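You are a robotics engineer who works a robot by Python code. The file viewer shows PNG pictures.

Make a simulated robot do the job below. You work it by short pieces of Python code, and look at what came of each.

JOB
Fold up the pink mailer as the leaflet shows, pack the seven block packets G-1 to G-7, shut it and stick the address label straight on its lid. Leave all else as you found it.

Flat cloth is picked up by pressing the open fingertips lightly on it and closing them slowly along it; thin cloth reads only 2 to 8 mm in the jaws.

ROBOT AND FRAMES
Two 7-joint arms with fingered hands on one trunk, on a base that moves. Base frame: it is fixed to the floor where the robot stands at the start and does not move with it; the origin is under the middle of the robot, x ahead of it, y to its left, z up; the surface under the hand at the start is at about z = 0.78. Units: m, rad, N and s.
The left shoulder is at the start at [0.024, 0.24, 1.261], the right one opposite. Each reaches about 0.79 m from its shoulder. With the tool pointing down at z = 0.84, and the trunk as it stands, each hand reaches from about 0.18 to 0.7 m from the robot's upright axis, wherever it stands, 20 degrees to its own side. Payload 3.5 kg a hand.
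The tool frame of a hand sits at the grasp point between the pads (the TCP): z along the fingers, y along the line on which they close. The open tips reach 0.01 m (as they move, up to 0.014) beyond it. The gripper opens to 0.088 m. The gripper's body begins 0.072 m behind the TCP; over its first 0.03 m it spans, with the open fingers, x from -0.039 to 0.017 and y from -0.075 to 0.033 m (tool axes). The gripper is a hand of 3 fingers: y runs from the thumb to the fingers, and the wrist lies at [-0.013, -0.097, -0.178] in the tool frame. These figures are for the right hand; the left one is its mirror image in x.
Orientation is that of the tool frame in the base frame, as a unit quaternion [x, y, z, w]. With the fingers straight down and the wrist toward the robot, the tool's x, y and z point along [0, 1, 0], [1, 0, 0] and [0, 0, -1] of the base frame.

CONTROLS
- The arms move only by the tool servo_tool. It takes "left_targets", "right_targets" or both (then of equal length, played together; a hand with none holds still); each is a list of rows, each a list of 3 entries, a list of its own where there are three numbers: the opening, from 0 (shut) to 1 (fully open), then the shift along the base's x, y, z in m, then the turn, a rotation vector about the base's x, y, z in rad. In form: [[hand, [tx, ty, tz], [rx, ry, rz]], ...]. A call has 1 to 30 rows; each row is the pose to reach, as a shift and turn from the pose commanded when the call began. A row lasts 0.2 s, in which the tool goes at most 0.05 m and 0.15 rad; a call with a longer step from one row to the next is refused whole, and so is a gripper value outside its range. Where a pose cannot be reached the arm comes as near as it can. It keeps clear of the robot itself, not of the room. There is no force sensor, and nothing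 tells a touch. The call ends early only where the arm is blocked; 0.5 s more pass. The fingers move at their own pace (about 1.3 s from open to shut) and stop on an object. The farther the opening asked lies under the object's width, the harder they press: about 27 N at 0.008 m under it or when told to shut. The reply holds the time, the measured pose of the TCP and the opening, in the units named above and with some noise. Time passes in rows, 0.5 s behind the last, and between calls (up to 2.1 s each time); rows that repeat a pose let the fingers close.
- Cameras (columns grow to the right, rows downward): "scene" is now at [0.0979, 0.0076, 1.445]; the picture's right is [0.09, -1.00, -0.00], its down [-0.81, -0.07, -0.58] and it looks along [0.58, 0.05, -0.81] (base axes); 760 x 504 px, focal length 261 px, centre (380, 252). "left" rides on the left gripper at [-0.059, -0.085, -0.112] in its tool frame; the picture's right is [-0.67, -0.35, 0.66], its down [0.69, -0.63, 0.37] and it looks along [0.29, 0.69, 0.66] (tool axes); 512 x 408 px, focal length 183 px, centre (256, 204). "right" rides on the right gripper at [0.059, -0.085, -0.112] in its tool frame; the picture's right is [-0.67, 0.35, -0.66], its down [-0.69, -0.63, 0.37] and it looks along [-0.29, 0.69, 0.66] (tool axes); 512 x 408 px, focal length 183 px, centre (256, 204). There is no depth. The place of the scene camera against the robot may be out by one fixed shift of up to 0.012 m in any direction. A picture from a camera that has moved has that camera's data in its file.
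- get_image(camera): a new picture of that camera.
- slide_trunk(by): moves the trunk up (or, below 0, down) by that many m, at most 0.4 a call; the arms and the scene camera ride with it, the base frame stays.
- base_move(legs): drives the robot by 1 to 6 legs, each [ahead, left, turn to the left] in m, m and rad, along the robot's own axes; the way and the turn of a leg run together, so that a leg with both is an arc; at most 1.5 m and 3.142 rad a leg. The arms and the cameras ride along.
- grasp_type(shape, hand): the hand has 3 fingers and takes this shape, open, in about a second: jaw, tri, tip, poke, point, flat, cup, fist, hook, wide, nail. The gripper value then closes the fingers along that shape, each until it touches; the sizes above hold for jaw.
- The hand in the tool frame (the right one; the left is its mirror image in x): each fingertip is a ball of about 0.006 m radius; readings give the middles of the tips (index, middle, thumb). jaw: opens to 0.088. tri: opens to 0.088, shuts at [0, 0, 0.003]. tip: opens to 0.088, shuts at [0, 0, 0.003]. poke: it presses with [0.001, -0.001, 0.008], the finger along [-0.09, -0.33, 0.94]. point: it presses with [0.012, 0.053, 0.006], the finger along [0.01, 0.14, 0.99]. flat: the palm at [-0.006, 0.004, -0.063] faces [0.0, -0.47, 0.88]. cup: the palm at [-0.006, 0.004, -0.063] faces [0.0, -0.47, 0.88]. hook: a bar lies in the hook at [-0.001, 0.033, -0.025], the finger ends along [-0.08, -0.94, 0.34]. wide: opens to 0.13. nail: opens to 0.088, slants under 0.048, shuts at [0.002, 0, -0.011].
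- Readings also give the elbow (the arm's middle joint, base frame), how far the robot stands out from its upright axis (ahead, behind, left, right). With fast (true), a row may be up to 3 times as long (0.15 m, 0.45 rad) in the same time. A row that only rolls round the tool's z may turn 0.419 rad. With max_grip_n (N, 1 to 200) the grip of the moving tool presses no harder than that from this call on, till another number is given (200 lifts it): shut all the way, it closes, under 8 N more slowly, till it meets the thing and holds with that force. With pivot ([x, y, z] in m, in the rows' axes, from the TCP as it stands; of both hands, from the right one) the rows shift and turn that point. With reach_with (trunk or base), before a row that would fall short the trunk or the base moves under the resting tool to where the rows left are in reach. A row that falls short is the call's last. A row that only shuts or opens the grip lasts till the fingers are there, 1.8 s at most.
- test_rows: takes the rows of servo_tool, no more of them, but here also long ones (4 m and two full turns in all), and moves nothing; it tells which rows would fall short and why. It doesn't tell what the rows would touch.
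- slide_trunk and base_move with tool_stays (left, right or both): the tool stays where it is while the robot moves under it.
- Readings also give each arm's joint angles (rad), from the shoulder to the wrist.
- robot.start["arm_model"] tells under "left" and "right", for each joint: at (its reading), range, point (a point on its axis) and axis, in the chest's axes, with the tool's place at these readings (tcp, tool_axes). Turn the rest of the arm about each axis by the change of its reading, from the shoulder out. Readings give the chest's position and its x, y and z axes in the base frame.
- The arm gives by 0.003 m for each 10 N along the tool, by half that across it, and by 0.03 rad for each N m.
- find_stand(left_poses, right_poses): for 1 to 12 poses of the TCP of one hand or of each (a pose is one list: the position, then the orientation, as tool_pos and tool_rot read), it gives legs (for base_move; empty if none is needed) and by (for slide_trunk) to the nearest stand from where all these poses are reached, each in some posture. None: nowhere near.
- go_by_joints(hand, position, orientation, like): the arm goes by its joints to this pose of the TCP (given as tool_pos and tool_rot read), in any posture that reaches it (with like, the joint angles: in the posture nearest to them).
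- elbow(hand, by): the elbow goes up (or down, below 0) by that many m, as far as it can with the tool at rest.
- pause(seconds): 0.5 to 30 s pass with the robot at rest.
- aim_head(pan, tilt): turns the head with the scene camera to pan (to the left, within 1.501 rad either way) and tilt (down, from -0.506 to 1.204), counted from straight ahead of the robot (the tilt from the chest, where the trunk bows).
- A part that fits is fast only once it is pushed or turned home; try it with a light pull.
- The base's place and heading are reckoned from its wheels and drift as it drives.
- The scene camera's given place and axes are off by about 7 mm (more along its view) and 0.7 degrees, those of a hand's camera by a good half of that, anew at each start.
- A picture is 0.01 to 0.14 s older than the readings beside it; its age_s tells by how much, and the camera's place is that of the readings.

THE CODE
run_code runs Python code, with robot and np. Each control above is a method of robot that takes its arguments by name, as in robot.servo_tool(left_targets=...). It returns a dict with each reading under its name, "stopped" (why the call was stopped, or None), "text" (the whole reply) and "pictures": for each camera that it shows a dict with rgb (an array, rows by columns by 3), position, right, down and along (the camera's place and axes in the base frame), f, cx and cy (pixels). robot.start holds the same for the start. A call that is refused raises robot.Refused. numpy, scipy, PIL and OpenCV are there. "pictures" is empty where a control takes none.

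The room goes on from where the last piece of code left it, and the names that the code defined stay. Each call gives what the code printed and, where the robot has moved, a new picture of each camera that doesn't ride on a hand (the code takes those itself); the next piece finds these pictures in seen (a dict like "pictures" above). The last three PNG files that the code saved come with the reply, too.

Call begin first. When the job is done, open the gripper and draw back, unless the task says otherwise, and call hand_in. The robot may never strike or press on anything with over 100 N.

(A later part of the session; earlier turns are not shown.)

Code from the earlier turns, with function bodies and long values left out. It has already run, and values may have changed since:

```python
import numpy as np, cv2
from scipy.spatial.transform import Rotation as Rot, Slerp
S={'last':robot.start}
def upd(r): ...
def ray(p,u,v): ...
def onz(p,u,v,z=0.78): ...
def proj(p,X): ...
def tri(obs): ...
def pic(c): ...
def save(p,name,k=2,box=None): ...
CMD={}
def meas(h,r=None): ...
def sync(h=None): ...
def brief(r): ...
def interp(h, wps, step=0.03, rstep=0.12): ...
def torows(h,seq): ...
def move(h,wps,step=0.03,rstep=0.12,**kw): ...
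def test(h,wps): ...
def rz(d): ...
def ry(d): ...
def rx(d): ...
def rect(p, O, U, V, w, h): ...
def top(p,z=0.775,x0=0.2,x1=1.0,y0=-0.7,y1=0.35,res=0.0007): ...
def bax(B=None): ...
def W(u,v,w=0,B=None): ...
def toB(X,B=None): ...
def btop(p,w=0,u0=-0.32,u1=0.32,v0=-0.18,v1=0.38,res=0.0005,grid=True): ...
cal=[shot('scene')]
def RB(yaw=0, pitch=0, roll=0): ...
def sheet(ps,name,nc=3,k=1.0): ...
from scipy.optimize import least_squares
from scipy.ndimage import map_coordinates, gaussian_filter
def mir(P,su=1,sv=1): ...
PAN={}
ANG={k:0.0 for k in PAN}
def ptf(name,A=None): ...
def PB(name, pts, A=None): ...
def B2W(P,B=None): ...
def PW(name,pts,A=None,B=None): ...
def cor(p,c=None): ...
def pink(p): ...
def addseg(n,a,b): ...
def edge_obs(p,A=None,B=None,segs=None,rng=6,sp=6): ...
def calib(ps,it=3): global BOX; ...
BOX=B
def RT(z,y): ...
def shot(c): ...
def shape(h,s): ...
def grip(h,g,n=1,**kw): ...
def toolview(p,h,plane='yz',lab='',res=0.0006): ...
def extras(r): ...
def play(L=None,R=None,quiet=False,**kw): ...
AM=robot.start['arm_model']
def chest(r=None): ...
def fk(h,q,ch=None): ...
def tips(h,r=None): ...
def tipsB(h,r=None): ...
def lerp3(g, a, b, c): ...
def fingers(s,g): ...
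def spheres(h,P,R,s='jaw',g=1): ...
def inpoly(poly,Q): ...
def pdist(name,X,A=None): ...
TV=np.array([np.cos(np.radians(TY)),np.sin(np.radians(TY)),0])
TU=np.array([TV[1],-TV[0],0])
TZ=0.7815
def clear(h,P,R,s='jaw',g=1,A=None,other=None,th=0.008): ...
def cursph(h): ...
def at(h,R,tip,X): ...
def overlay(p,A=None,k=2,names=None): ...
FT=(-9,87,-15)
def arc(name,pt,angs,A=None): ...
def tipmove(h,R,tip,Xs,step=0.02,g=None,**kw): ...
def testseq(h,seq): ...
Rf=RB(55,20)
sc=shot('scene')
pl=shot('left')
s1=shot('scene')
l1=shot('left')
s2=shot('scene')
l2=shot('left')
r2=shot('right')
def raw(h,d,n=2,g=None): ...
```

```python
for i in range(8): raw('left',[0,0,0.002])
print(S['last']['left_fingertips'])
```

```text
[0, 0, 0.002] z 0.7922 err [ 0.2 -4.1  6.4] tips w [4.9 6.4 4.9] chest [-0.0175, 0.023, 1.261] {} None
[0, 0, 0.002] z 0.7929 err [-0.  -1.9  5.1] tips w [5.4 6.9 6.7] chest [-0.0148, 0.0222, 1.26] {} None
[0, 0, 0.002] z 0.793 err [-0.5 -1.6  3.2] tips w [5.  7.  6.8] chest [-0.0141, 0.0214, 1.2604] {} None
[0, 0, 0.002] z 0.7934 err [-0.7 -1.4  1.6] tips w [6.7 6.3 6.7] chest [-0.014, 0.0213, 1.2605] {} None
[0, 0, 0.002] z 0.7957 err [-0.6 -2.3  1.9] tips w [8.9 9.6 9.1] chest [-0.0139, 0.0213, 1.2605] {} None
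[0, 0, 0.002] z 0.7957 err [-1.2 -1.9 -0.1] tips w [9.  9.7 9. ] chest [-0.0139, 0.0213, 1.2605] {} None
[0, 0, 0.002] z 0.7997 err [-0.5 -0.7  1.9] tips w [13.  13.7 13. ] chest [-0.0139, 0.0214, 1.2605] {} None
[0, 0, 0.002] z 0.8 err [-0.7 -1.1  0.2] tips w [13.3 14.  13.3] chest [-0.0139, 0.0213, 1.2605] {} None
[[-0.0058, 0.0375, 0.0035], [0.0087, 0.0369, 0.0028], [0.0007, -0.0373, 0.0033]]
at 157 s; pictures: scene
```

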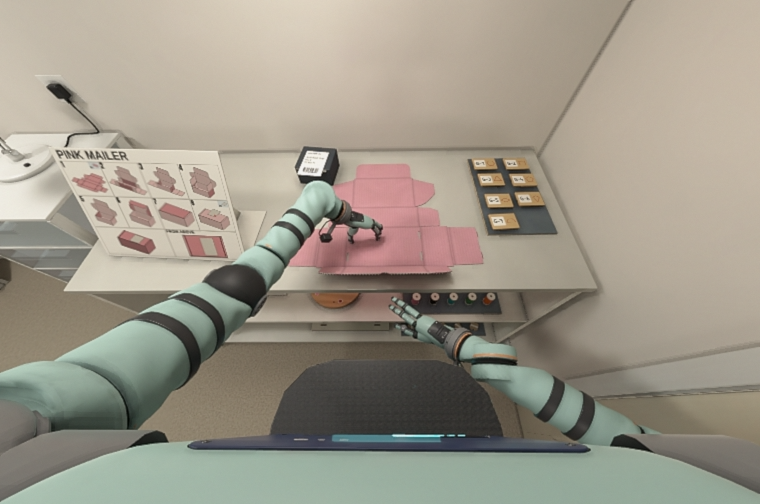

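```python
from scipy.optimize import minimize
def feat(p):
    if 'ft' not in p:
        a=p['rgb'].astype(float); lum=np.log(a.mean(2)+15); pk=(a[...,0]-a[...,1])/(a[...,0]+a[...,1]+40)
        p['ft']={}
        for s in (0.7,1.5,3.0):
            p['ft'][s]=[gaussian_filter(ch,s,order=o)*s for ch in (pk*6,lum) for o in ((0,1),(1,0))]
        p['pkm']=cv2.dilate((pk>0.075).astype(np.uint8),np.ones((5,5),np.uint8))
    return p['ft']
EP={}
for n,(par,hp,od,poly) in PAN.items():
    P=np.array(poly,float); pts=[];ts=[];hg=[]
    for a,b in zip(P,np.roll(P,-1,0)):
        l=np.linalg.norm(b-a)
        if l<8: continue
        m=max(1,int(l/6)); pts+=[a+(b-a)*(i+.5)/m for i in range(m)]; ts+=[(b-a)/l]*m
    EP[n]=(np.array(pts),np.array(ts))
def armsph(h,st):
    P,R=meas(h,st); g=np.clip(st[h+'_grip_width']/0.088,0,1); s=st[h+'_shape']
    X,rad,_=spheres(h,P,R,s if s in('jaw','flat','point','poke','wide') else 'jaw',g)
    w=P+R.apply([0.013 if h=='left' else -0.013,-0.097,-0.178]); e=np.array(st[h+'_elbow']); cp,cR=chest(st); sh=cp+cR@[0.04,0.24 if h=='left' else -0.24,0]
    L=np.linspace(0,1,12)[:,None]; X=np.vstack([X,w+(e-w)*L,e+(sh-e)*L]); rad=np.r_[rad+0.003,[0.052]*12,[0.065]*12]
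    return X,rad
def visible(p,X,own,A,B):
    o=np.array(p['position']); D=X-o; dist=np.linalg.norm(D,axis=1); ok=(D@p['along']>0.03)
    uv=proj(p,X); H,Wd=p['rgb'].shape[:2]; ok&=(uv[:,0]>3)&(uv[:,0]<Wd-3)&(uv[:,1]>3)&(uv[:,1]<H-3)
    ob=toB(o,B);Xb=toB(X,B)
    for n in PAN:
        T=ptf(n,A); a=(ob-T[:3,3])@T[:3,:3]; b=(Xb-T[:3,3])@T[:3,:3]
        with np.errstate(divide='ignore',invalid='ignore'): t=a[2]/(a[2]-b[:,2])
        c=(t>0)&(t<1-0.004/dist)&(own!=n)
        if c.any(): ok[np.where(c)[0][inpoly(np.array(PAN[n][3],float),(a+t[c,None]*(b[c]-a))[:,:2]*1000)]]=False
    for h in ('left','right'):
        C,rad=armsph(h,p['st']); k=np.linalg.norm(C-o,axis=1)>rad+0.004; C=C[k]-o;rad=rad[k]; d=D/dist[:,None]; s=d@C.T
        ok&=~(((C*C).sum(1)-s*s<rad**2)&(s>0)&(s<dist[:,None])).any(1)
    return ok
def desc(n): return [n]+[x for c in PAN if PAN[c][0]==n for x in desc(c)]
def epts(names,A,B):
    X=[];X2=[];own=[]
    for n in names:
        P,t=EP[n]; T=ptf(n,A); M=np.array(bax(B))
        Q=np.c_[P/1000,np.zeros(len(P))]@T[:3,:3].T+T[:3,3]; X.append(B['c']+Q@M); X2.append(X[-1]+0.001*np.c_[t,np.zeros(len(P))]@T[:3,:3].T@M); own+=[n]*len(P)
    return np.vstack(X),np.vstack(X2),np.array(own)
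def escore(ps,names,A,B,s,vis=None):
    X,X2,own=epts(names,A,B); tot=0;cnt=0
    for i,p in enumerate(ps):
        ok=visible(p,X,own,A,B) if vis is None else vis[i]
        if not ok.any(): continue
        uv=proj(p,X[ok]); t=proj(p,X2[ok])-uv; t/=np.linalg.norm(t,axis=1)[:,None]+1e-9
        F=feat(p)[s]; c=[uv[:,1]-.5,uv[:,0]-.5]; g=[map_coordinates(f,c,order=1,mode='nearest') for f in F]
        m=map_coordinates(p['pkm'],c,order=0,mode='nearest')
        e=np.hypot(g[0]*t[:,1]-g[1]*t[:,0],g[2]*t[:,1]-g[3]*t[:,0]); tot+=(np.tanh(e/0.25)*m).sum(); cnt+=ok.sum()
    return tot,cnt
def fit(ps,pose=True,angs=(),names=None,scales=(3.0,1.5,0.7),z=False):
    global BOX
    names=names or list(PAN)
    def un(x):
        B=dict(c=BOX['c']+np.r_[x[:2]/1000,x[3]/1000 if z else 0],yaw=BOX['yaw']+x[2]/3) if pose else BOX
        A=dict(ANG); 
        for i,n in enumerate(angs): A[n]=ANG[n]+x[(4 if pose else 0)+i]
        return A,B
    x=np.zeros((4 if pose else 0)+len(angs))
    for s in scales:
        A,B=un(x); X,_,own=epts(names,A,B); vis=[visible(p,X,own,A,B) for p in ps]
        o=minimize(lambda x:-escore(ps,names,*un(x),s,vis)[0]+0.002*x@x,x,method='L-BFGS-B',options=dict(eps=0.05,maxiter=30)); x=o.x
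    A,B=un(x); ANG.update(A); BOX=B; print('fit',BOX['c'],round(BOX['yaw'],2),{n:round(float(ANG[n]),1) for n in angs},'score',round(-o.fun/max(1,sum(v.sum() for v in vis)),3))
def scan(ps,n,lo,hi,st=2,s=1.5,names=None):
    As=np.arange(lo,hi+.01,st); sc_=[]
    for a in As:
        t,c=escore(ps,names or desc(n),dict(ANG,**{n:a}),BOX,s); sc_.append(t/(c+15))
    j=int(np.argmax(sc_)); ANG[n]=float(As[j]); print('scan',n,As[j],round(sc_[j],3),'median',round(np.median(sc_),3))
def fitpts(obs,angs=(),pose=True):
    # obs: (pic,panel,(u,v),(px,py))
    global BOX
    def un(x):
        B=dict(c=BOX['c']+np.r_[x[:2]/1000,0],yaw=BOX['yaw']+x[2]) if pose else BOX; A=dict(ANG)
        for i,n in enumerate(angs): A[n]=ANG[n]+x[3+i]
        return A,B
    o=least_squares(lambda x:np.r_[np.concatenate([proj(p,PW(n,q,*un(x)))[0]-uv for p,n,q,uv in obs]),x*0.003],np.zeros(3+len(angs)))
    A,B=un(o.x);ANG.update(A);BOX=B;print('fitpts',BOX['c'],round(BOX['yaw'],2),{n:round(float(ANG[n]),1) for n in angs},np.round(o.fun[:2*len(obs)],1))
def boxcrop(p,k=4,A=None,ov=True,m=12):
    X=np.vstack([PW(n,PAN[n][3],A) for n in PAN]); uv=proj(p,X); a=(uv.min(0)-m)*k;b=(uv.max(0)+m)*k
    return overlay(p,A,k,names=None if ov else ['spL']).crop((int(a[0]),int(a[1]),int(b[0]),int(b[1])))
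sc=shot('scene'); pl=shot('left'); ANG['front']=58
fitpts([(sc,'inR',(283.5,-63.5),(483,263)),(sc,'inR',(283.5,63.5),(475.5,227.5)),(sc,'dustR',(176,255),(434,183)),(sc,'tuck',(0,361),(383,164.5))])
fit([sc,pl],angs=['front'])
boxcrop(sc).save('a.png'); overlay(pl).save('b.png')
```

```text
fitpts [ 0.5127 -0.0674  0.7833] -9.46 {} [ 0.5  0.1 -0.5 -0.1 -0.3  0.6  0.2 -0.8]
fit [ 0.5111 -0.071   0.7833] -9.29 {'front': 47.6} score 0.223
at 157 s; pictures: a.png, b.png
```

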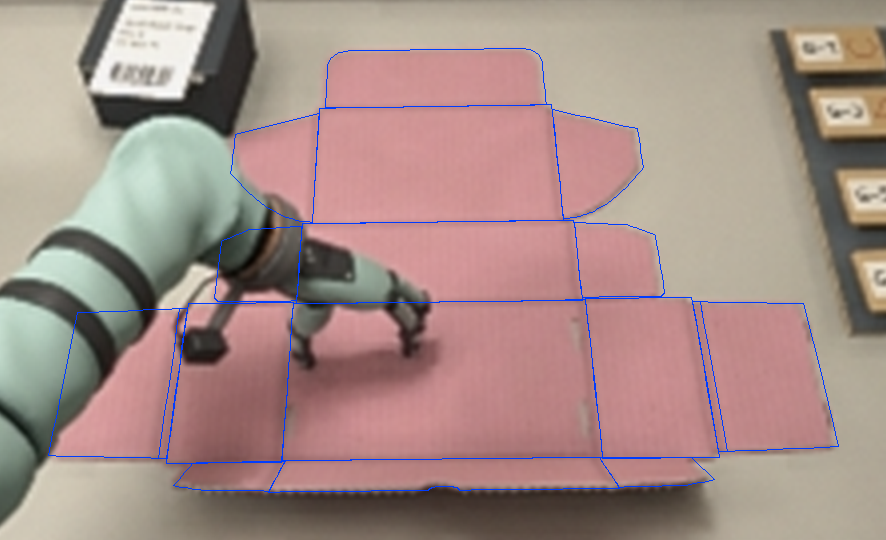

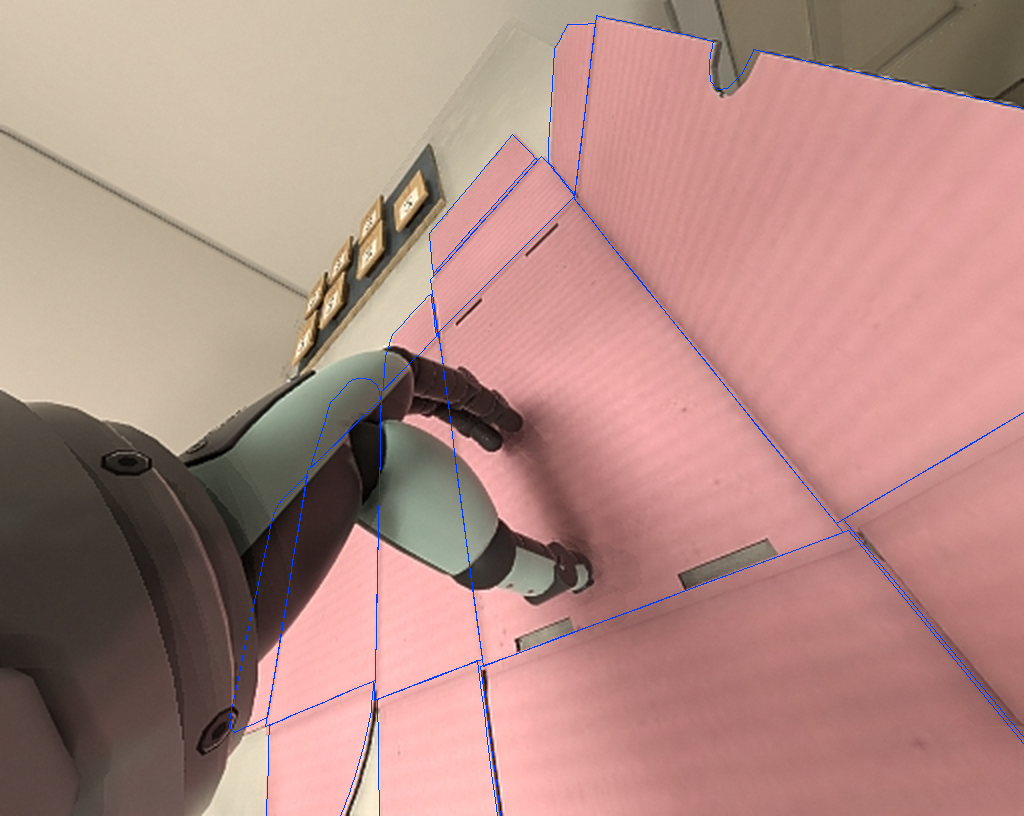

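```python
P,t=EP['base']; ex=[];et=[]
for su in (1,-1):
    for sv in (1,-1):
        for u in (106.5,111.3):
            for v in (25,31,37,43,48): ex.append((su*u,sv*v)); et.append((0,1))
        for v in (22,51): ex+= [(su*108.2,sv*v),(su*109.8,sv*v)]; et+=[(1,0)]*2
EP['base']=(np.vstack([P,ex]),np.vstack([t,et]))
BOX['c']=W(-0.003,0); fit([sc,pl],angs=['front'],scales=(1.5,0.7))
a0=ANG['front']; ANG['front']=82; fit([s1,l1],pose=False,angs=['front']); ANG['front']=a0
RH=RB(-85); Rf=RB(50,0)
PH=W(0.0,0.022,0.002)
for a in (60,90,120,135):
    X=PW('front',(20,-69.7-64,-7.5),dict(ANG,front=a))[0]; A=dict(ANG,front=a)
    print(a,clear('right',at('right',Rf,FT,X),Rf,'flat',1,A,spheres('left',PH,RH,'jaw',0.9)),{k:v for k,v in clear('left',PH,RH,'jaw',0.9,A).items() if 'tip' not in k})
r=move('left',[(W(-0.04,0.02,0.03),None),(PH+[0,0,0.025],RH,0.9),(PH+[0,0,0.012],RH,0.9,2),(PH,RH,0.9,4)],step=0.02); print(tipsB('left'))
r=tipmove('right',Rf,FT,[W(0.02,-0.155,0.05)]+arc('front',(20,-69.7-64,-7.5),[40,50,60,70,80,90,100,110,120,120,120]),step=0.012); print(tipsB('right'))
s1=shot('scene'); l1=shot('left')
r=tipmove('right',Rf,FT,arc('front',(20,-69.7-64,-7.5),[110,100,90,80,70,55])+[W(0.05,-0.15,0.08)],step=0.012)
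s2=shot('scene'); l2=shot('left')
scan([s1,l1],'front',80,140); fit([s1,l1],angs=['front']); i1=boxcrop(s1,3)
scan([s2,l2],'front',50,120); fit([s2,l2],angs=['front']); i2=boxcrop(s2,3)
sheet([np.array(i1),np.array(i2)],'a',2)
```

```text
fit [ 0.511  -0.0675  0.7833] -9.08 {'front': 48.5} score 0.231
fit [ 0.511  -0.0675  0.7833] -9.08 {'front': 81.5} score 0.259
60 {'front:middle': -1, 'front:middle_tip': -1} {}
90 {'front:middle': 6, 'front:middle_tip': 0} {}
120 {'front:middle_tip': 0} {}
135 {'front:middle_tip': 0} {}
  extra: {'left hand out of reach, approached as far as the arm can': 'row 7 (row 7: the arm is stretched; short by 0.007 m and 0.0 rad)'}
!! at rows 0 .. 11
t=158.7 stop=None
  l pos=[ 0.53   -0.0718  0.8053] err(mm)=[-2.7 -0.8 20. ] rerr=[-0.002  0.     0.001] w=0.0801
  r pos=[ 0.2467 -0.0949  0.8049] err(mm)=[ 0.4 -0.  -0.5] rerr=[-0.002  0.002  0.001] w=0.0807
Traceback (most recent call last):
  File "code30", line 16, in <module>
    r=move('left',[(W(-0.04,0.02,0.03),None),(PH+[0,0,0.025],RH,0.9),(PH+[0,0,0.012],RH,0.9,2),(PH,RH,0.9,4)],step=0.02); print(tipsB('left'))
  File "code3", line 56, in move
    return play(L=s if h=='left' else None,R=s if h=='right' else None,**kw)
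  File "code16", line 23, in play
    raise RuntimeError('move ended short')
RuntimeError: move ended short
at 159 s; pictures: scene
```

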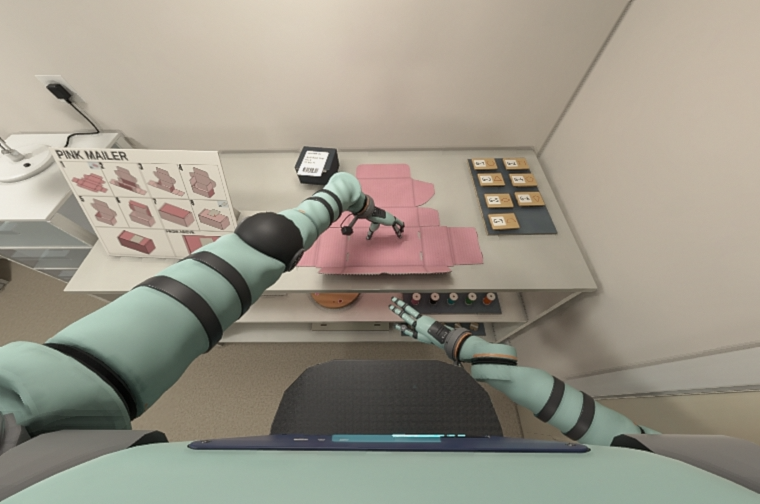

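```python
r=tipmove('right',Rf,FT,[W(0.10,-0.14,0.12)],step=0.02)
r=move('left',[(CMD['left'][0]+[0,0,0.02],None)],quiet=True)
r=upd(robot.slide_trunk(by=-0.08,tool_stays='both')); print(extras(r),r['stopped']); print(brief(r)); print(r['chest position'],r['chest axes'],r['left_elbow'],r['right_elbow'],r['stands out'],r['left_joint angles'],r['right_joint angles'])
```

```text
t=161.2 stop=None
  l pos=[ 0.5305 -0.0733  0.8035] err(mm)=[ 0.5 -1.5 -1.8] rerr=[ 0.002 -0.     0.   ] w=0.0801
  r pos=[ 0.2866 -0.1964  0.8875] err(mm)=[ 1.3 -2.  -0.8] rerr=[ 0.001  0.002 -0.002] w=0.0807
{} None
t=163.7 stop=None
  l pos=[ 0.5291 -0.0724  0.8274] err(mm)=[-0.9 -0.6  2.1] rerr=[ 0.004 -0.002  0.002] w=0.0801
  r pos=[ 0.2842 -0.1957  0.887 ] err(mm)=[-1.1 -1.3 -1.3] rerr=[ 0.     0.    -0.002] w=0.0807
[0.0064, 0.0173, 1.1819] [[0.9794, -0.1716, -0.1062], [0.1727, 0.985, 0.001], [0.1044, -0.0193, 0.9943]] [0.3222, 0.2049, 0.9838] [0.0621, -0.5099, 1.0804] [0.594, 0.254, 0.31, 0.574] [0.888, 0.168, -0.419, 1.117, 1.466, -1.595, -0.457] [0.485, 1.241, -0.796, 2.505, 1.105, -1.141, 0.764]
at 164 s; pictures: scene
```

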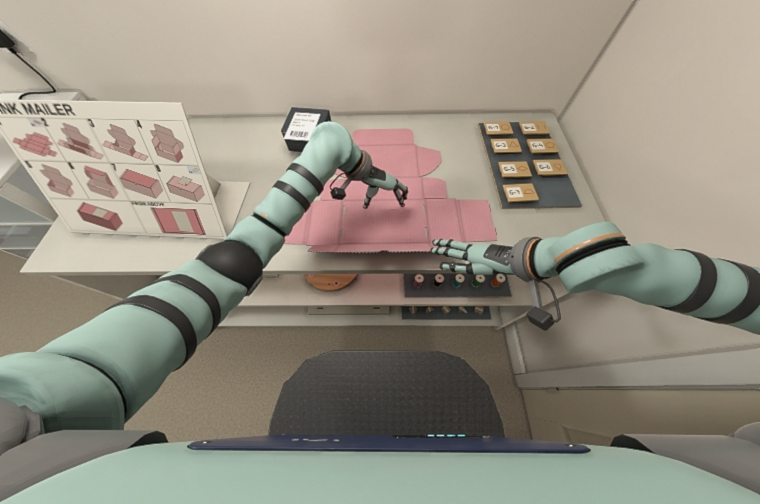

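```python
sc=shot('scene'); s0=cor(cal[-1])
# wall corner (vertical line) seen from this and the earlier stand
for p,pts in ((sc,[(557,111),(600,52),(636,2)]),(s0,[(541,150),(590,68),(632,2)])):
    for u,v in pts:
        o,d=ray(p,u,v); t=(0.965-o@TV)/(d@TV); X=o+t*d; print((u,v),'on back wall: TU',round(X@TU,3),'z',round(X[2],3))
for u,v in [(300,113),(450,112),(545,112)]: X=onz(sc,u,v,TZ); print('table back',X@TV,X@TU)
for u,v in [(526,385),(650,390),(750,393)]: X=onz(sc,u,v,0); print('floor',X@TV,X@TU)
save(sc,'a',3,(440,200,760,480))
```

```text
(557, 111) on back wall: TU 0.564 z 0.78
(600, 52) on back wall: TU 0.582 z 0.956
(636, 2) on back wall: TU 0.591 z 1.062
(541, 150) on back wall: TU 0.585 z 0.773
(590, 68) on back wall: TU 0.585 z 1.057
(632, 2) on back wall: TU 0.591 z 1.203
table back 0.9658783490425837 -0.3143397271283012
table back 0.9633940847206331 0.2015430419748227
table back 0.9585004607837709 0.5210639880222786
floor 0.14389560428952258 0.6263173144254688
floor 0.1284389304123682 1.177276065030003
floor 0.1203771776436146 1.612690141400084
at 164 s; pictures: a.png
```

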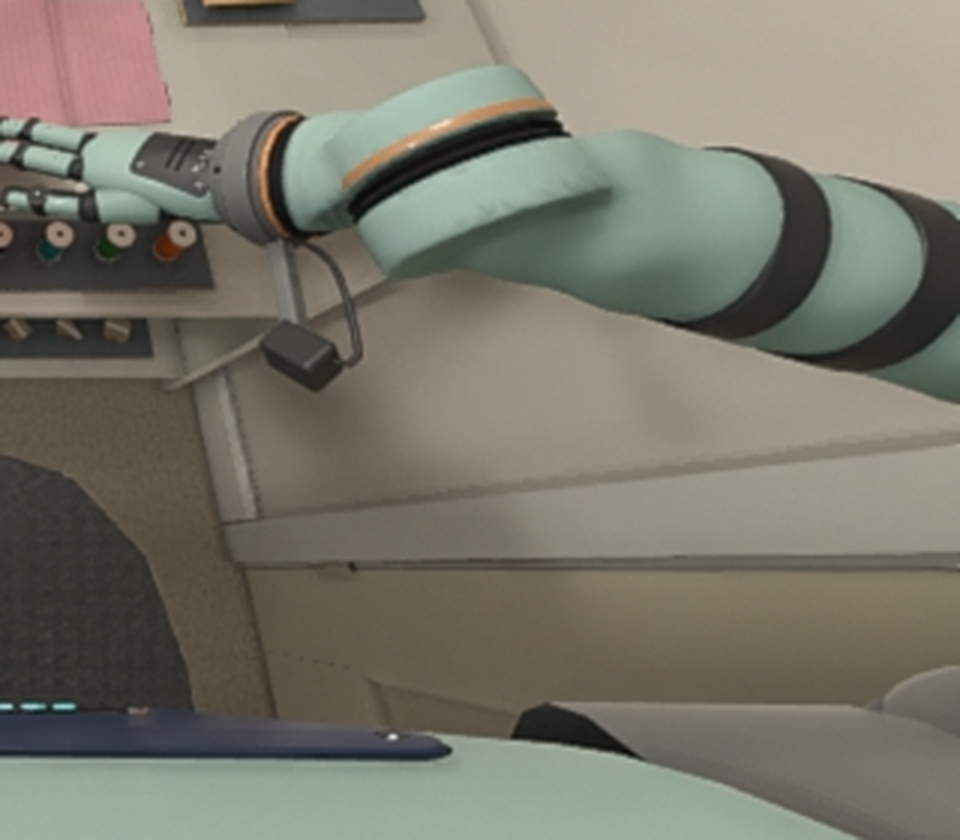

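```python
r=upd(robot.base_move(legs=[[0,0.04,0]])); sync(); print(extras(r),r['stopped'],r['robot x, y, heading'],r['stands out'])
sc=shot('scene'); pl=shot('left'); fit([sc,pl],angs=['front']); boxcrop(sc,3).save('a.png')
```

```text
{} None [0.0082, 0.062, -0.173] [0.595, 0.254, 0.321, 0.561]
fit [ 0.511  -0.0683  0.7833] -9.26 {'front': 49.2} score 0.22
at 165 s; pictures: scene, a.png
```

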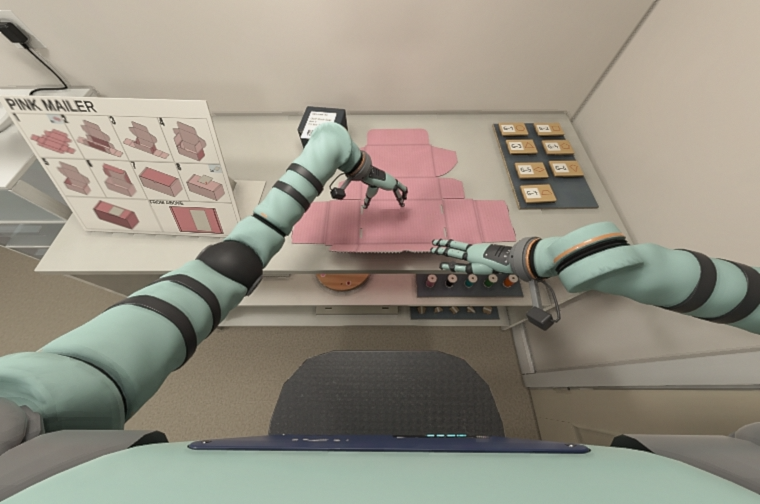

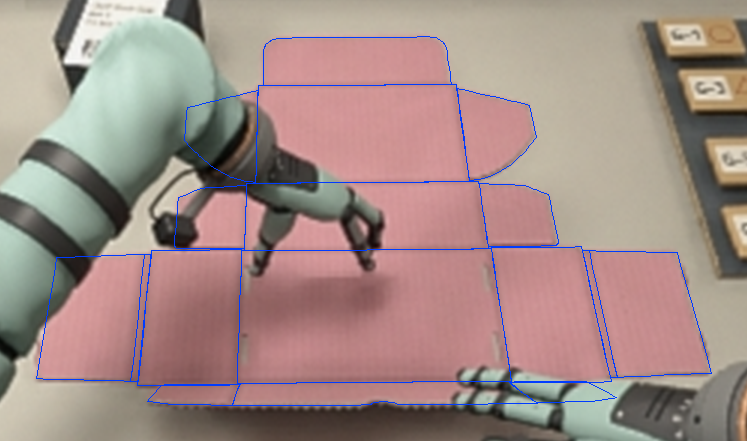

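```python
RH=RB(-80); Rf=RB(50,0); PH=W(0.0,0.022,0.002)
wl=[(PH+[0,0,0.03],RH,0.9),(PH+[0,0,0.012],RH,0.9,2),(PH,RH,0.9,4)]
assert testseq('left',interp('left',wl,0.02))
r=move('left',wl,step=0.02); print(tipsB('left'))
r=tipmove('right',Rf,FT,[W(0.06,-0.155,0.10),W(0.02,-0.150,0.045)]+arc('front',(20,-69.7-64,-7.5),[40,50,60,70,80,90,100,110,120,120,120]),step=0.012); print(tipsB('right'),r['stands out'])
s1=shot('scene'); l1=shot('left')
r=tipmove('right',Rf,FT,arc('front',(20,-69.7-64,-7.5),[110,100,90,80,70,55])+[W(0.05,-0.14,0.06)],step=0.012)
s2=shot('scene'); l2=shot('left')
scan([s1,l1],'front',80,140); fit([s1,l1],angs=['front']); i1=boxcrop(s1,3)
scan([s2,l2],'front',50,120); fit([s2,l2],angs=['front']); i2=boxcrop(s2,3)
sheet([np.array(i1),np.array(i2)],'a',2)
```

```text
test left : every row is in reach
t=166.8 stop=None
  l pos=[ 0.5319 -0.0812  0.7905] err(mm)=[-0.8 -9.3  5.2] rerr=[-0.012 -0.004  0.001] w=0.0792
  r pos=[ 0.2912 -0.1551  0.888 ] err(mm)=[-3.4 -9.4 -1.2] rerr=[0.012 0.001 0.003] w=0.0807
[[ 55.8  25.9   3.9]
 [ 51.2  39.2   6.7]
 [-35.7  15.    4.6]]
t=171.7 stop=None
  l pos=[ 0.5323 -0.0816  0.7909] err(mm)=[-0.4 -9.7  5.6] rerr=[-0.006 -0.006 -0.001] w=0.0789
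  r pos=[ 0.3892 -0.1388  0.8274] err(mm)=[-3.2 -7.9 -0.1] rerr=[ 0.015 -0.007  0.01 ] w=0.0807
[[  21.   -64.6   66.4]
 [  26.1  -45.1   62.4]
 [  31.1 -105.2   85.5]] [0.589, 0.254, 0.304, 0.526]
t=175.0 stop=None
  l pos=[ 0.5331 -0.0816  0.7906] err(mm)=[ 0.4 -9.7  5.3] rerr=[-0.006 -0.006 -0.001] w=0.0797
  r pos=[ 0.29   -0.1553  0.827 ] err(mm)=[ -3.  -10.2  -1.3] rerr=[ 0.014 -0.002  0.001] w=0.0807
scan front 116.0 0.5 median 0.4
fit [ 0.5105 -0.0699  0.7833] -9.3 {'front': 115.6} score 0.317
scan front 60.0 0.56 median 0.277
fit [ 0.5109 -0.0691  0.7833] -9.37 {'front': 60.1} score 0.293
at 175 s; pictures: scene, a.png
```

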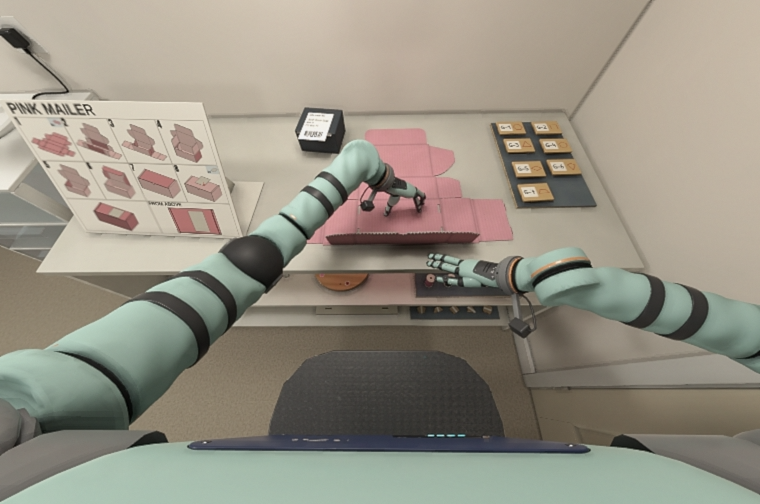

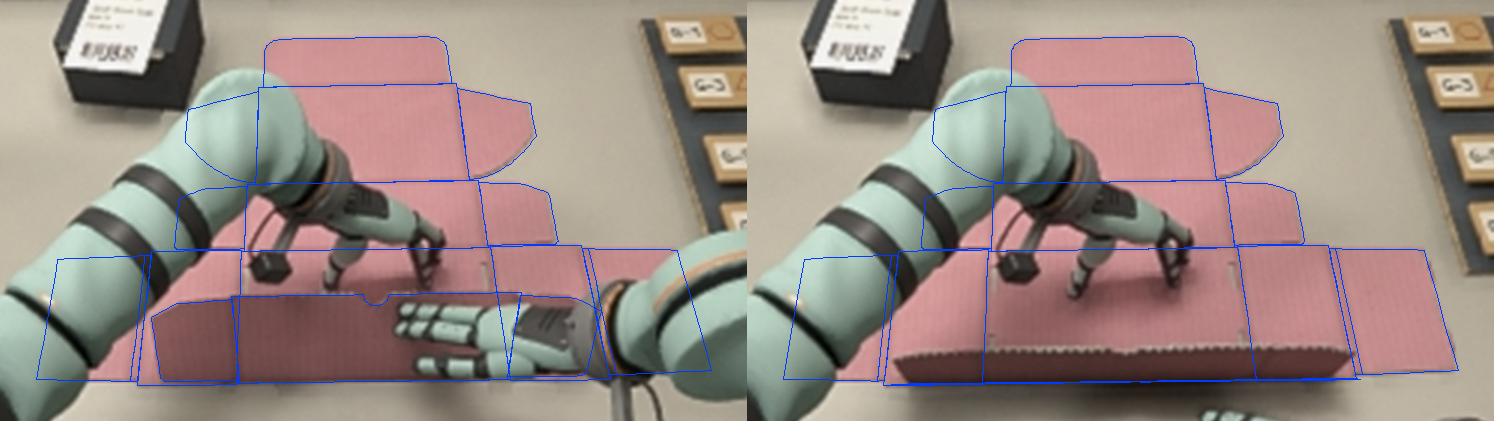

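```python
ANG['front']=80; fit([s2,l2],angs=['front'])
r=upd(robot.pause(seconds=1.0)); print(brief(r)); sync('right'); CMD['left'][0]=CMD['left'][0]+np.array([0.0,-0.008,0])
s2=shot('scene'); l2=shot('left'); r2=shot('right'); fit([s2,l2,r2],angs=['front'])
sheet([np.array(overlay(l2,k=1.5)),np.array(overlay(r2,k=1.5))],'a',2)
```

```text
fit [ 0.5107 -0.0691  0.7833] -9.26 {'front': 77.0} score 0.282
t=176.0 stop=None
  l pos=[ 0.5331 -0.0816  0.7906] err(mm)=[ 0.4 -9.7  5.3] rerr=[-0.006 -0.006  0.001] w=0.0798
  r pos=[ 0.2899 -0.1553  0.827 ] err(mm)=[ -3.1 -10.2  -1.3] rerr=[ 0.014 -0.002  0.001] w=0.0807
fit [ 0.5124 -0.0695  0.7833] -9.36 {'front': 75.8} score 0.316
at 176 s; pictures: scene, a.png
```

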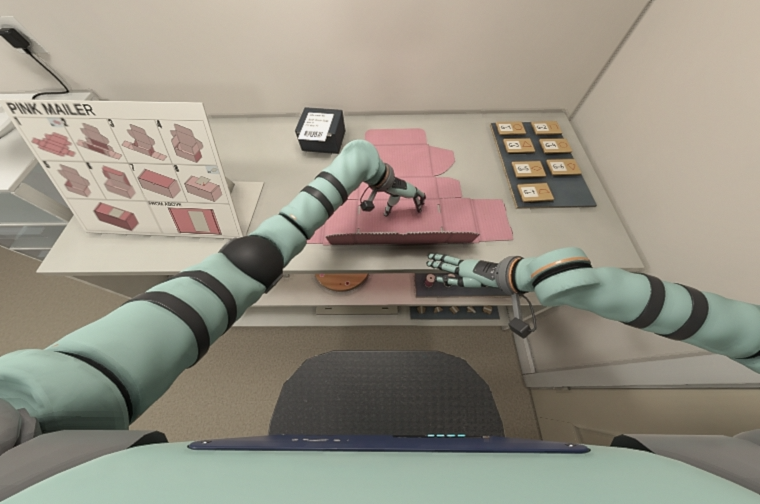

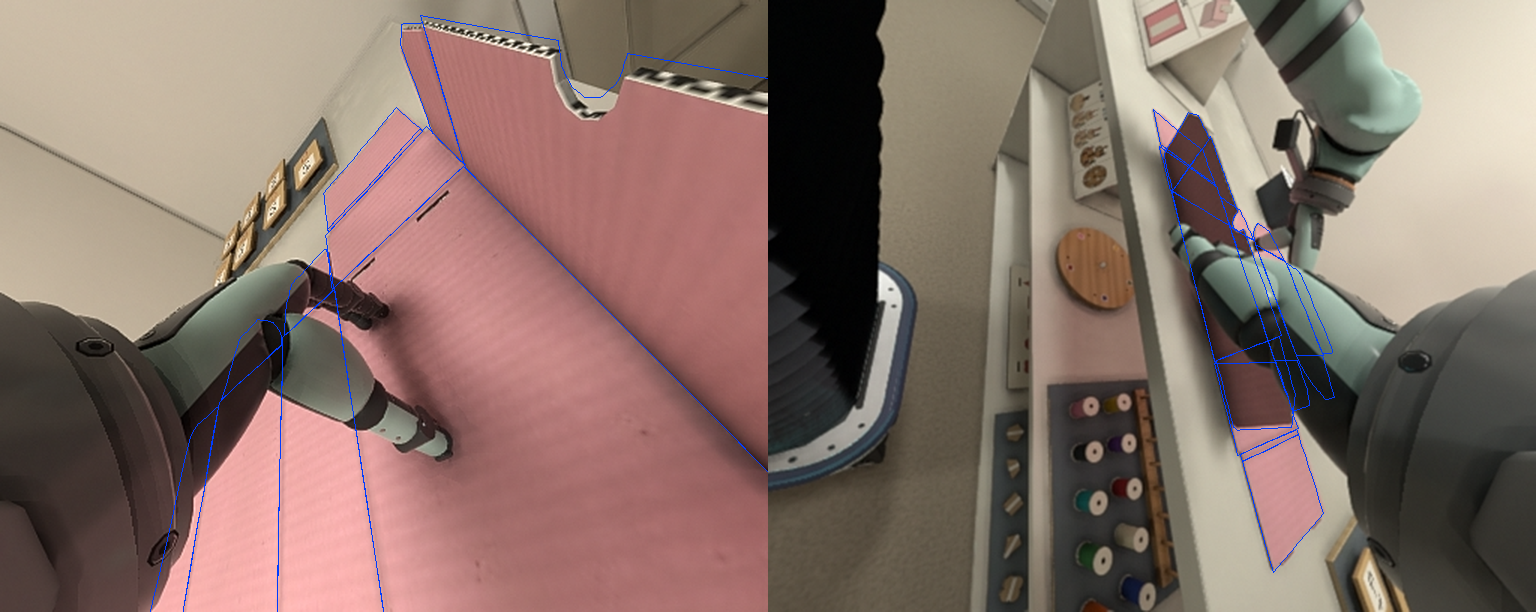

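```python
BOX['c'][:2]=[0.5107,-0.0691]; ANG['front']=77
r=tipmove('right',Rf,FT,arc('front',(25,-69.7-64,-7.5),[65,80,90,100,110,120,127,132,132,132]),step=0.012); print(tipsB('right'),r['stands out'])
s1=shot('scene'); l1=shot('left')
r=tipmove('right',Rf,FT,arc('front',(25,-69.7-64,-7.5),[120,110,100,90,80,70])+[W(0.06,-0.125,0.07)],step=0.012)
upd(robot.pause(seconds=1.0))
s2=shot('scene'); l2=shot('left'); r2=shot('right')
ANG['front']=128; fit([s1,l1],angs=['front']); i1=boxcrop(s1,3)
ANG['front']=88; fit([s2,l2],angs=['front']); i2=boxcrop(s2,3)
sheet([np.array(i1),np.array(i2),np.array(overlay(l2,k=1.4)),np.array(overlay(r2,k=1.4))],'a',2)
```

```text
t=179.5 stop=None
  l pos=[ 0.533  -0.0813  0.7906] err(mm)=[ 0.3 -1.4  5.3] rerr=[-0.006 -0.006  0.001] w=0.0797
  r pos=[ 0.4024 -0.1368  0.8205] err(mm)=[-0.4  1.6 -0.4] rerr=[-0.003 -0.001  0.013] w=0.0807
[[ 15.7 -51.8  58.2]
 [ 20.3 -33.3  53.3]
 [ 25.7 -92.4  77.6]] [0.589, 0.254, 0.304, 0.517]
t=182.1 stop=None
  l pos=[ 0.5331 -0.0816  0.7906] err(mm)=[ 0.4 -1.7  5.3] rerr=[-0.006 -0.006  0.001] w=0.0792
  r pos=[ 0.3065 -0.1567  0.838 ] err(mm)=[ 0.7  1.2 -0.3] rerr=[-0.004  0.002  0.001] w=0.0807
fit [ 0.5104 -0.0702  0.7833] -9.21 {'front': 129.8} score 0.34
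fit [ 0.5126 -0.0694  0.7833] -9.36 {'front': 86.7} score 0.288
at 183 s; pictures: scene, a.png
```

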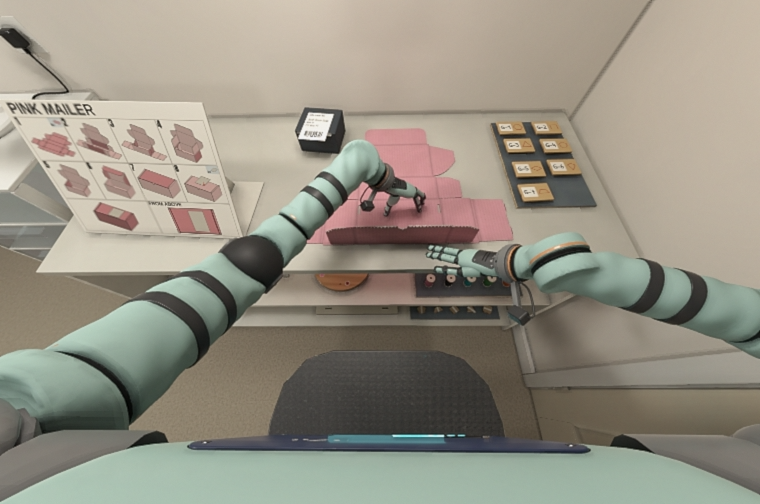

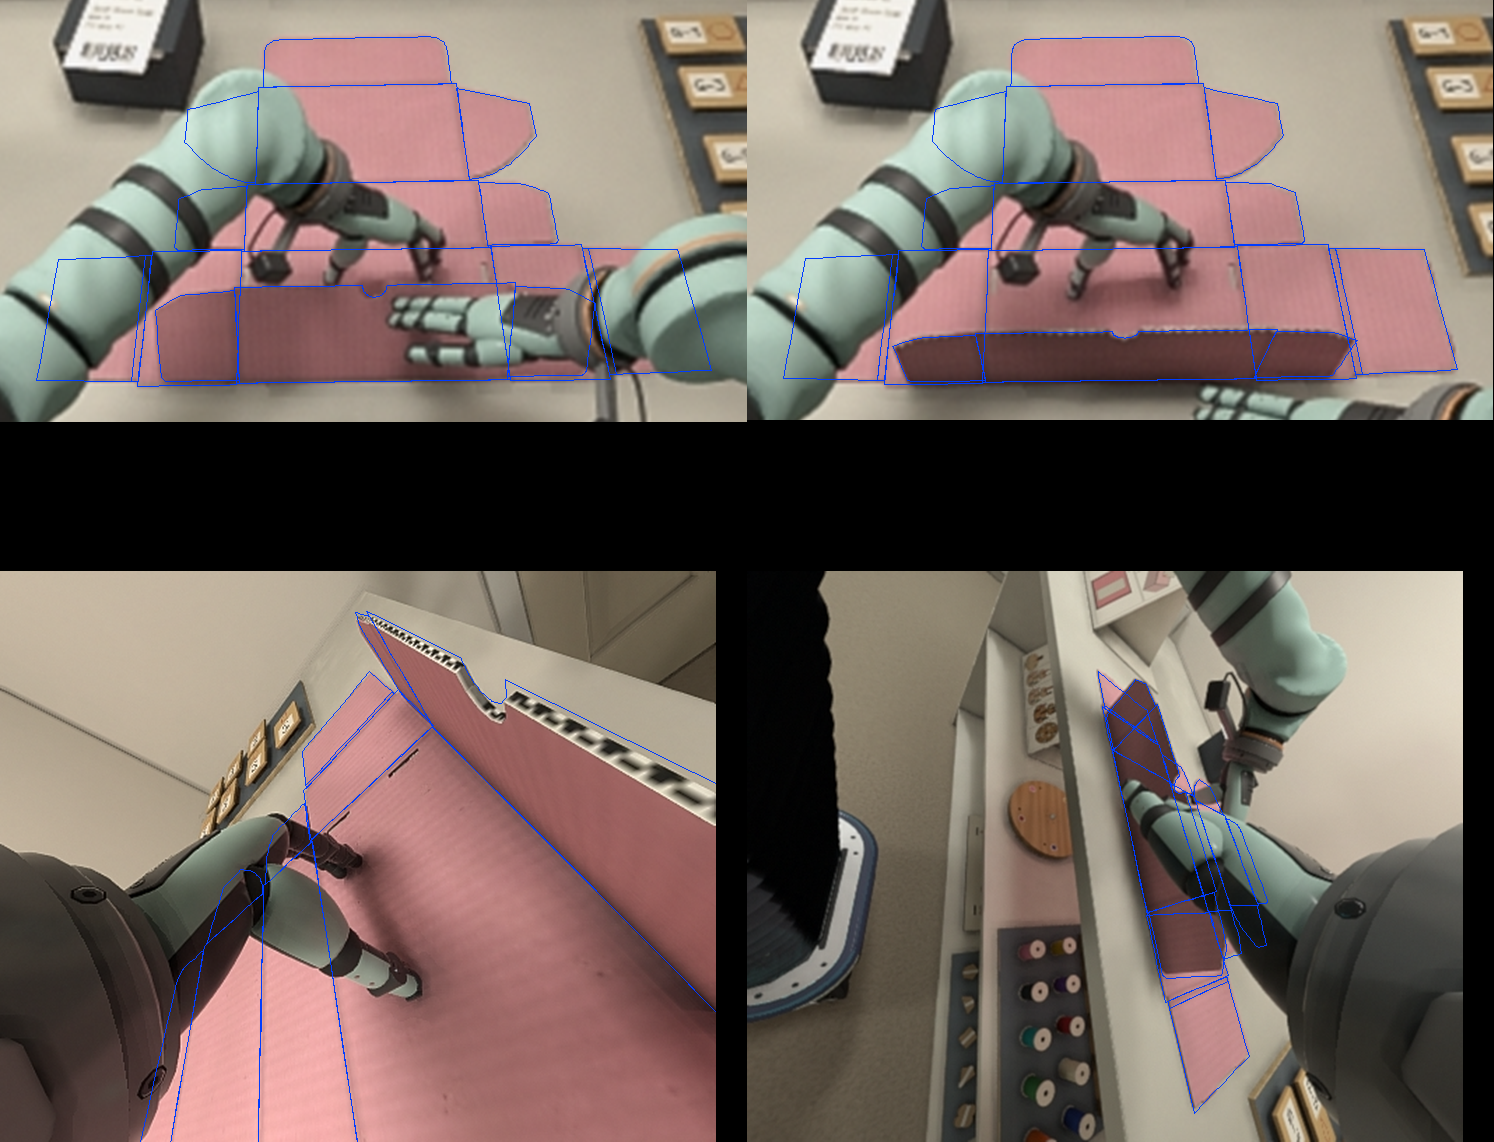

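```python
ANG['front']=88.5; BOX['c'][:2]=[0.5115,-0.0693]; BOX['yaw']=-9.3
r=move('left',[(CMD['left'][0]+[0,0,0.012],None,0.9,2),(W(-0.03,0.0,0.13),RH,0.9)],step=0.025)
def ik(h,P,R,q0=None,ch=None,it=60):
    q=np.array(S['last'][h+'_joint angles'] if q0 is None else q0,float); rg=np.array(AM[h]['range']); lo=rg[:,0]+0.03;hi=rg[:,1]-0.03; lo[3]=0.25
    Rm=R.as_matrix(); mid=np.array([0.5,0.4,-0.2,1.6,0,-0.8,0.]); 
    for k in range(it):
        p,Rc,pts,ax=fk(h,q,ch); e=np.r_[P-p,0.25*Rot.from_matrix(Rm@Rc.T).as_rotvec()]
        if np.linalg.norm(e)<2e-4: break
        J=np.vstack([np.cross(ax,p-pts).T,0.25*ax.T]); w=np.ones(7)
        for _ in range(2):
            Jw=J*w; dq=w*(Jw.T@np.linalg.solve(Jw@Jw.T+1e-4*np.eye(6),e)); w[((q>=hi)&(dq>0))|((q<=lo)&(dq<0))]=0
        q=np.clip(q+dq*min(1,0.3/(np.abs(dq).max()+1e-9)),lo,hi)
    return q,np.linalg.norm(e),pts
def TT(X): X=np.asarray(X); return np.round(np.stack([X@TU,X@TV,X[...,2]],-1),3)
def ikpath(h,seq,q0=None,show=4,ch=None):
    q=q0; out=[]
    for i,(P,R,g) in enumerate(seq):
        q,e,pts=ik(h,P,R,q,ch); out.append((q,e,pts))
    for i in sorted(set(np.linspace(0,len(seq)-1,show).astype(int))): q,e,pts=out[i]; print('  ',i,np.round(q,2),'err',round(e*1000,1),'elbow',TT(pts[3]),'wrist',TT(pts[5]))
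    print('   max err mm',round(max(o[1] for o in out)*1000,1)); return out[-1][0]
def BT(z,y): # tool axes given in box axes
    M=np.array(bax()); return RT(np.array(z,float)@M,np.array(y,float)@M)
def ru(d): return Rot.from_rotvec(bax()[0]*np.radians(d))
def rv_(d): return Rot.from_rotvec(bax()[1]*np.radians(d))
print('box',TT(BOX['c']),'shoulders',[TT(fk(h,S['last'][h+'_joint angles'])[2][1]) for h in ('left','right')])
dv=-0.085
wl=[(W(-0.0,-0.0705,0.13),RB(0),0.35),(W(0,-0.0705,0.05),RB(0),0.35),(W(0,-0.0705+dv,0.06),RB(0),0),(W(0,-0.0705+dv,0.13),RB(0),0)]
testseq('left',interp('left',wl))
JF=(-2,50,3)
Rs=rz(-15)*BT((-1,0,-0.25),(0,0,-1))
Rmid=BT((-0.8,0.3,-0.5),(0.3,1,0))
wr=[(W(0.25,-0.05,0.17),RB(20),1),(W(0.22,0.05,0.17),Rmid,1),(at('right',Rs,JF,W(0.20,0.19+dv,0.10)),Rs,1),(at('right',Rs,JF,W(0.20,0.19+dv,0.008)),Rs,1),(at('right',Rs,JF,W(0.105,0.20+dv,0.008)),Rs,1)]
ikpath('right',interp('right',wr),show=6); testseq('right',interp('right',wr))
```

```text
t=185.1 stop=None
  l pos=[ 0.5154 -0.0403  0.9132] err(mm)=[-0.9 -0.6 -0.1] rerr=[ 0.01   0.    -0.001] w=0.0763
  r pos=[ 0.307  -0.1566  0.8379] err(mm)=[ 1.2  1.3 -0.4] rerr=[-0.003  0.003  0.001] w=0.0807
box [-0.021  0.516  0.783] shoulders [array([-0.298,  0.058,  1.186]), array([0.179, 0.05 , 1.18 ])]
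test left : every row is in reach
   0 [ 0.46  1.21 -0.83  2.34  1.04 -1.03  0.68] err 0.0 elbow [0.444 0.148 1.07 ] wrist [0.197 0.29  1.031]
   8 [ 0.66  1.41 -0.64  2.04  1.43 -1.02  0.86] err 0.0 elbow [0.459 0.162 1.147] wrist [0.285 0.389 1.126]
   16 [ 0.48  1.17 -0.49  1.78  1.39 -0.54  1.1 ] err 0.0 elbow [0.44  0.158 1.071] wrist [0.321 0.419 1.053]
   24 [ 0.69  1.03 -0.55  1.56  1.59 -0.94  1.86] err 0.0 elbow [0.407 0.213 1.062] wrist [0.302 0.48  1.065]
   32 [ 1.04  0.83 -0.73  0.94  2.23 -1.51  2.35] err 0.0 elbow [0.341 0.294 1.089] wrist [0.31  0.579 1.07 ]
   40 [ 1.05  0.54 -0.79  0.73  2.06 -1.29  2.22] err 0.0 elbow [0.265 0.314 1.049] wrist [0.215 0.588 0.978]
   max err mm 0.1
test right : every row is in reach
at 185 s; pictures: scene
```

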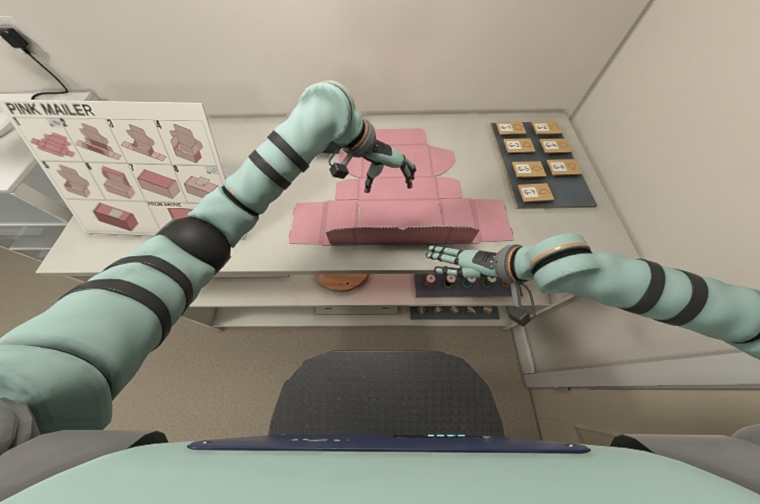

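```python
upd(robot.pause(seconds=0.6)); sync()
r=tipmove('right',Rf,FT,[W(0.17,-0.08,0.17)],step=0.025,quiet=True); shape('right','jaw')
r=move('right',[(W(0.25,-0.03,0.19),RB(20),1),(W(0.24,0.05,0.19),Rmid,1),(at('right',Rs,JF,W(0.22,0.19+dv,0.10)),Rs,1)],step=0.03); print(r['stands out'],TT(r['right_elbow']))
r=move('left',[(W(0,-0.0705,0.13),RB(0),0.4),(W(0,-0.0705,0.052),RB(0),0.4)],step=0.02)
p1=shot('left')
r=grip('left',0.0); print(r['left_grip_width'],tipsB('left'))
p2=shot('left')
r=move('left',[(W(0,-0.0705,0.058),None),(W(0,-0.0705+dv,0.058),None)],step=0.01); print(tipsB('left'))
sheet([p1,p2,shot('left')],'a',3)
```

```text
t=196.2 stop=None
  l pos=[ 0.5155 -0.0405  0.9127] err(mm)=[ 0.3 -0.1 -0.3] rerr=[0. 0. 0.] w=0.0763
  r pos=[ 0.5848 -0.2961  0.9333] err(mm)=[-0.4 -0.3  0.8] rerr=[-0.     0.003  0.008] w=0.0834
[0.682, 0.254, 0.353, 0.483] [0.35  0.291 1.104]
t=199.8 stop=None
  l pos=[ 0.4425 -0.0576  0.8351] err(mm)=[ 0.6  0.3 -0.2] rerr=[0.004 0.001 0.001] w=0.0359
  r pos=[ 0.5852 -0.2979  0.9333] err(mm)=[ 0.  -2.1  0.8] rerr=[0.001 0.003 0.005] w=0.0834
0.0 [[  4.7 -67.7  49.8]
 [-10.9 -67.8  47.8]
 [ -0.4 -78.1  49.5]]
t=205.2 stop=None
  l pos=[ 0.358  -0.0437  0.8412] err(mm)=[-0.   0.5 -0.1] rerr=[ 0.003 -0.    -0.001] w=0.0
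  r pos=[ 0.5851 -0.2979  0.9332] err(mm)=[-0.1 -2.1  0.7] rerr=[0.001 0.003 0.005] w=0.0834
[[   4.4 -153.2   55.7]
 [  -9.3 -153.7   55. ]
 [   0.2 -163.4   56. ]]
at 205 s; pictures: scene, a.png
```

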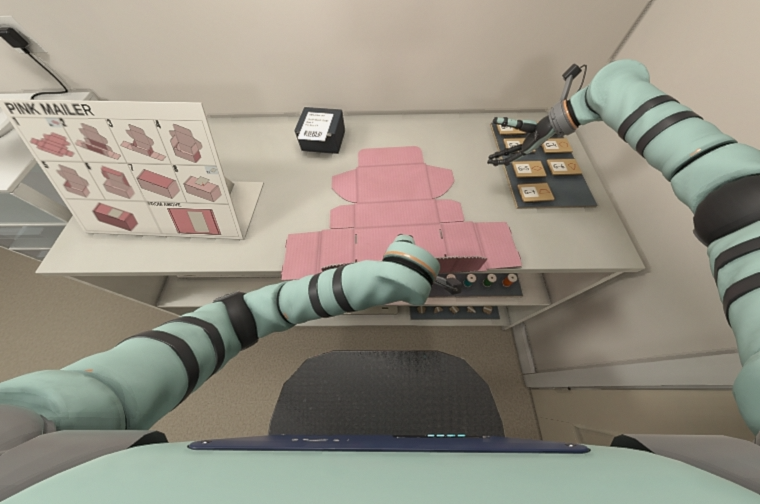

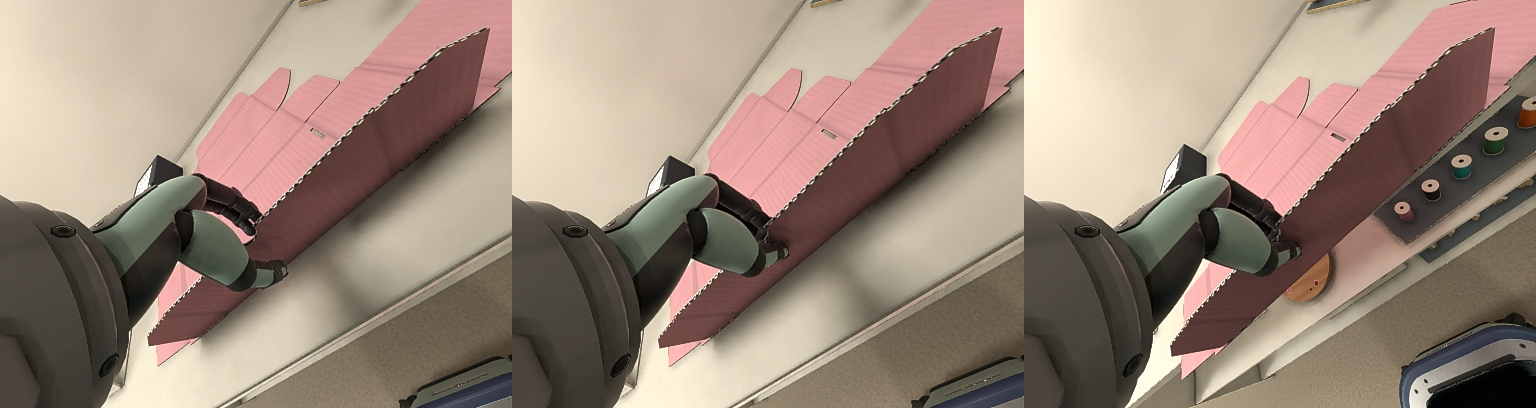

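```python
BOX['c']=W(0,dv); BOX['yaw']=-7
sc=shot('scene'); pr=shot('right'); pl=shot('left')
fit([sc,pr],angs=[]); B0=dict(BOX)
i1=boxcrop(sc,3)
P0=CMD['left'][0].copy()
r=move('left',[(P0+[0,0,0.075],None)],step=0.01); upd(robot.pause(seconds=0.6))
sc=shot('scene'); pr=shot('right')
sheet([np.array(i1),np.array(boxcrop(sc,3)),np.array(overlay(pr,k=1.4)),np.array(overlay(shot('left'),k=1.4))],'a',2)
```

```text
fit [ 0.4239 -0.0537  0.7833] -6.33 {} score 0.22
t=207.2 stop=None
  l pos=[ 0.3582 -0.0446  0.9141] err(mm)=[ 0.2 -0.4 -2.2] rerr=[ 0.002  0.001 -0.001] w=0.0
  r pos=[ 0.5851 -0.2981  0.9332] err(mm)=[-0.1 -2.3  0.7] rerr=[0.001 0.003 0.005] w=0.0834
at 208 s; pictures: scene, a.png
```

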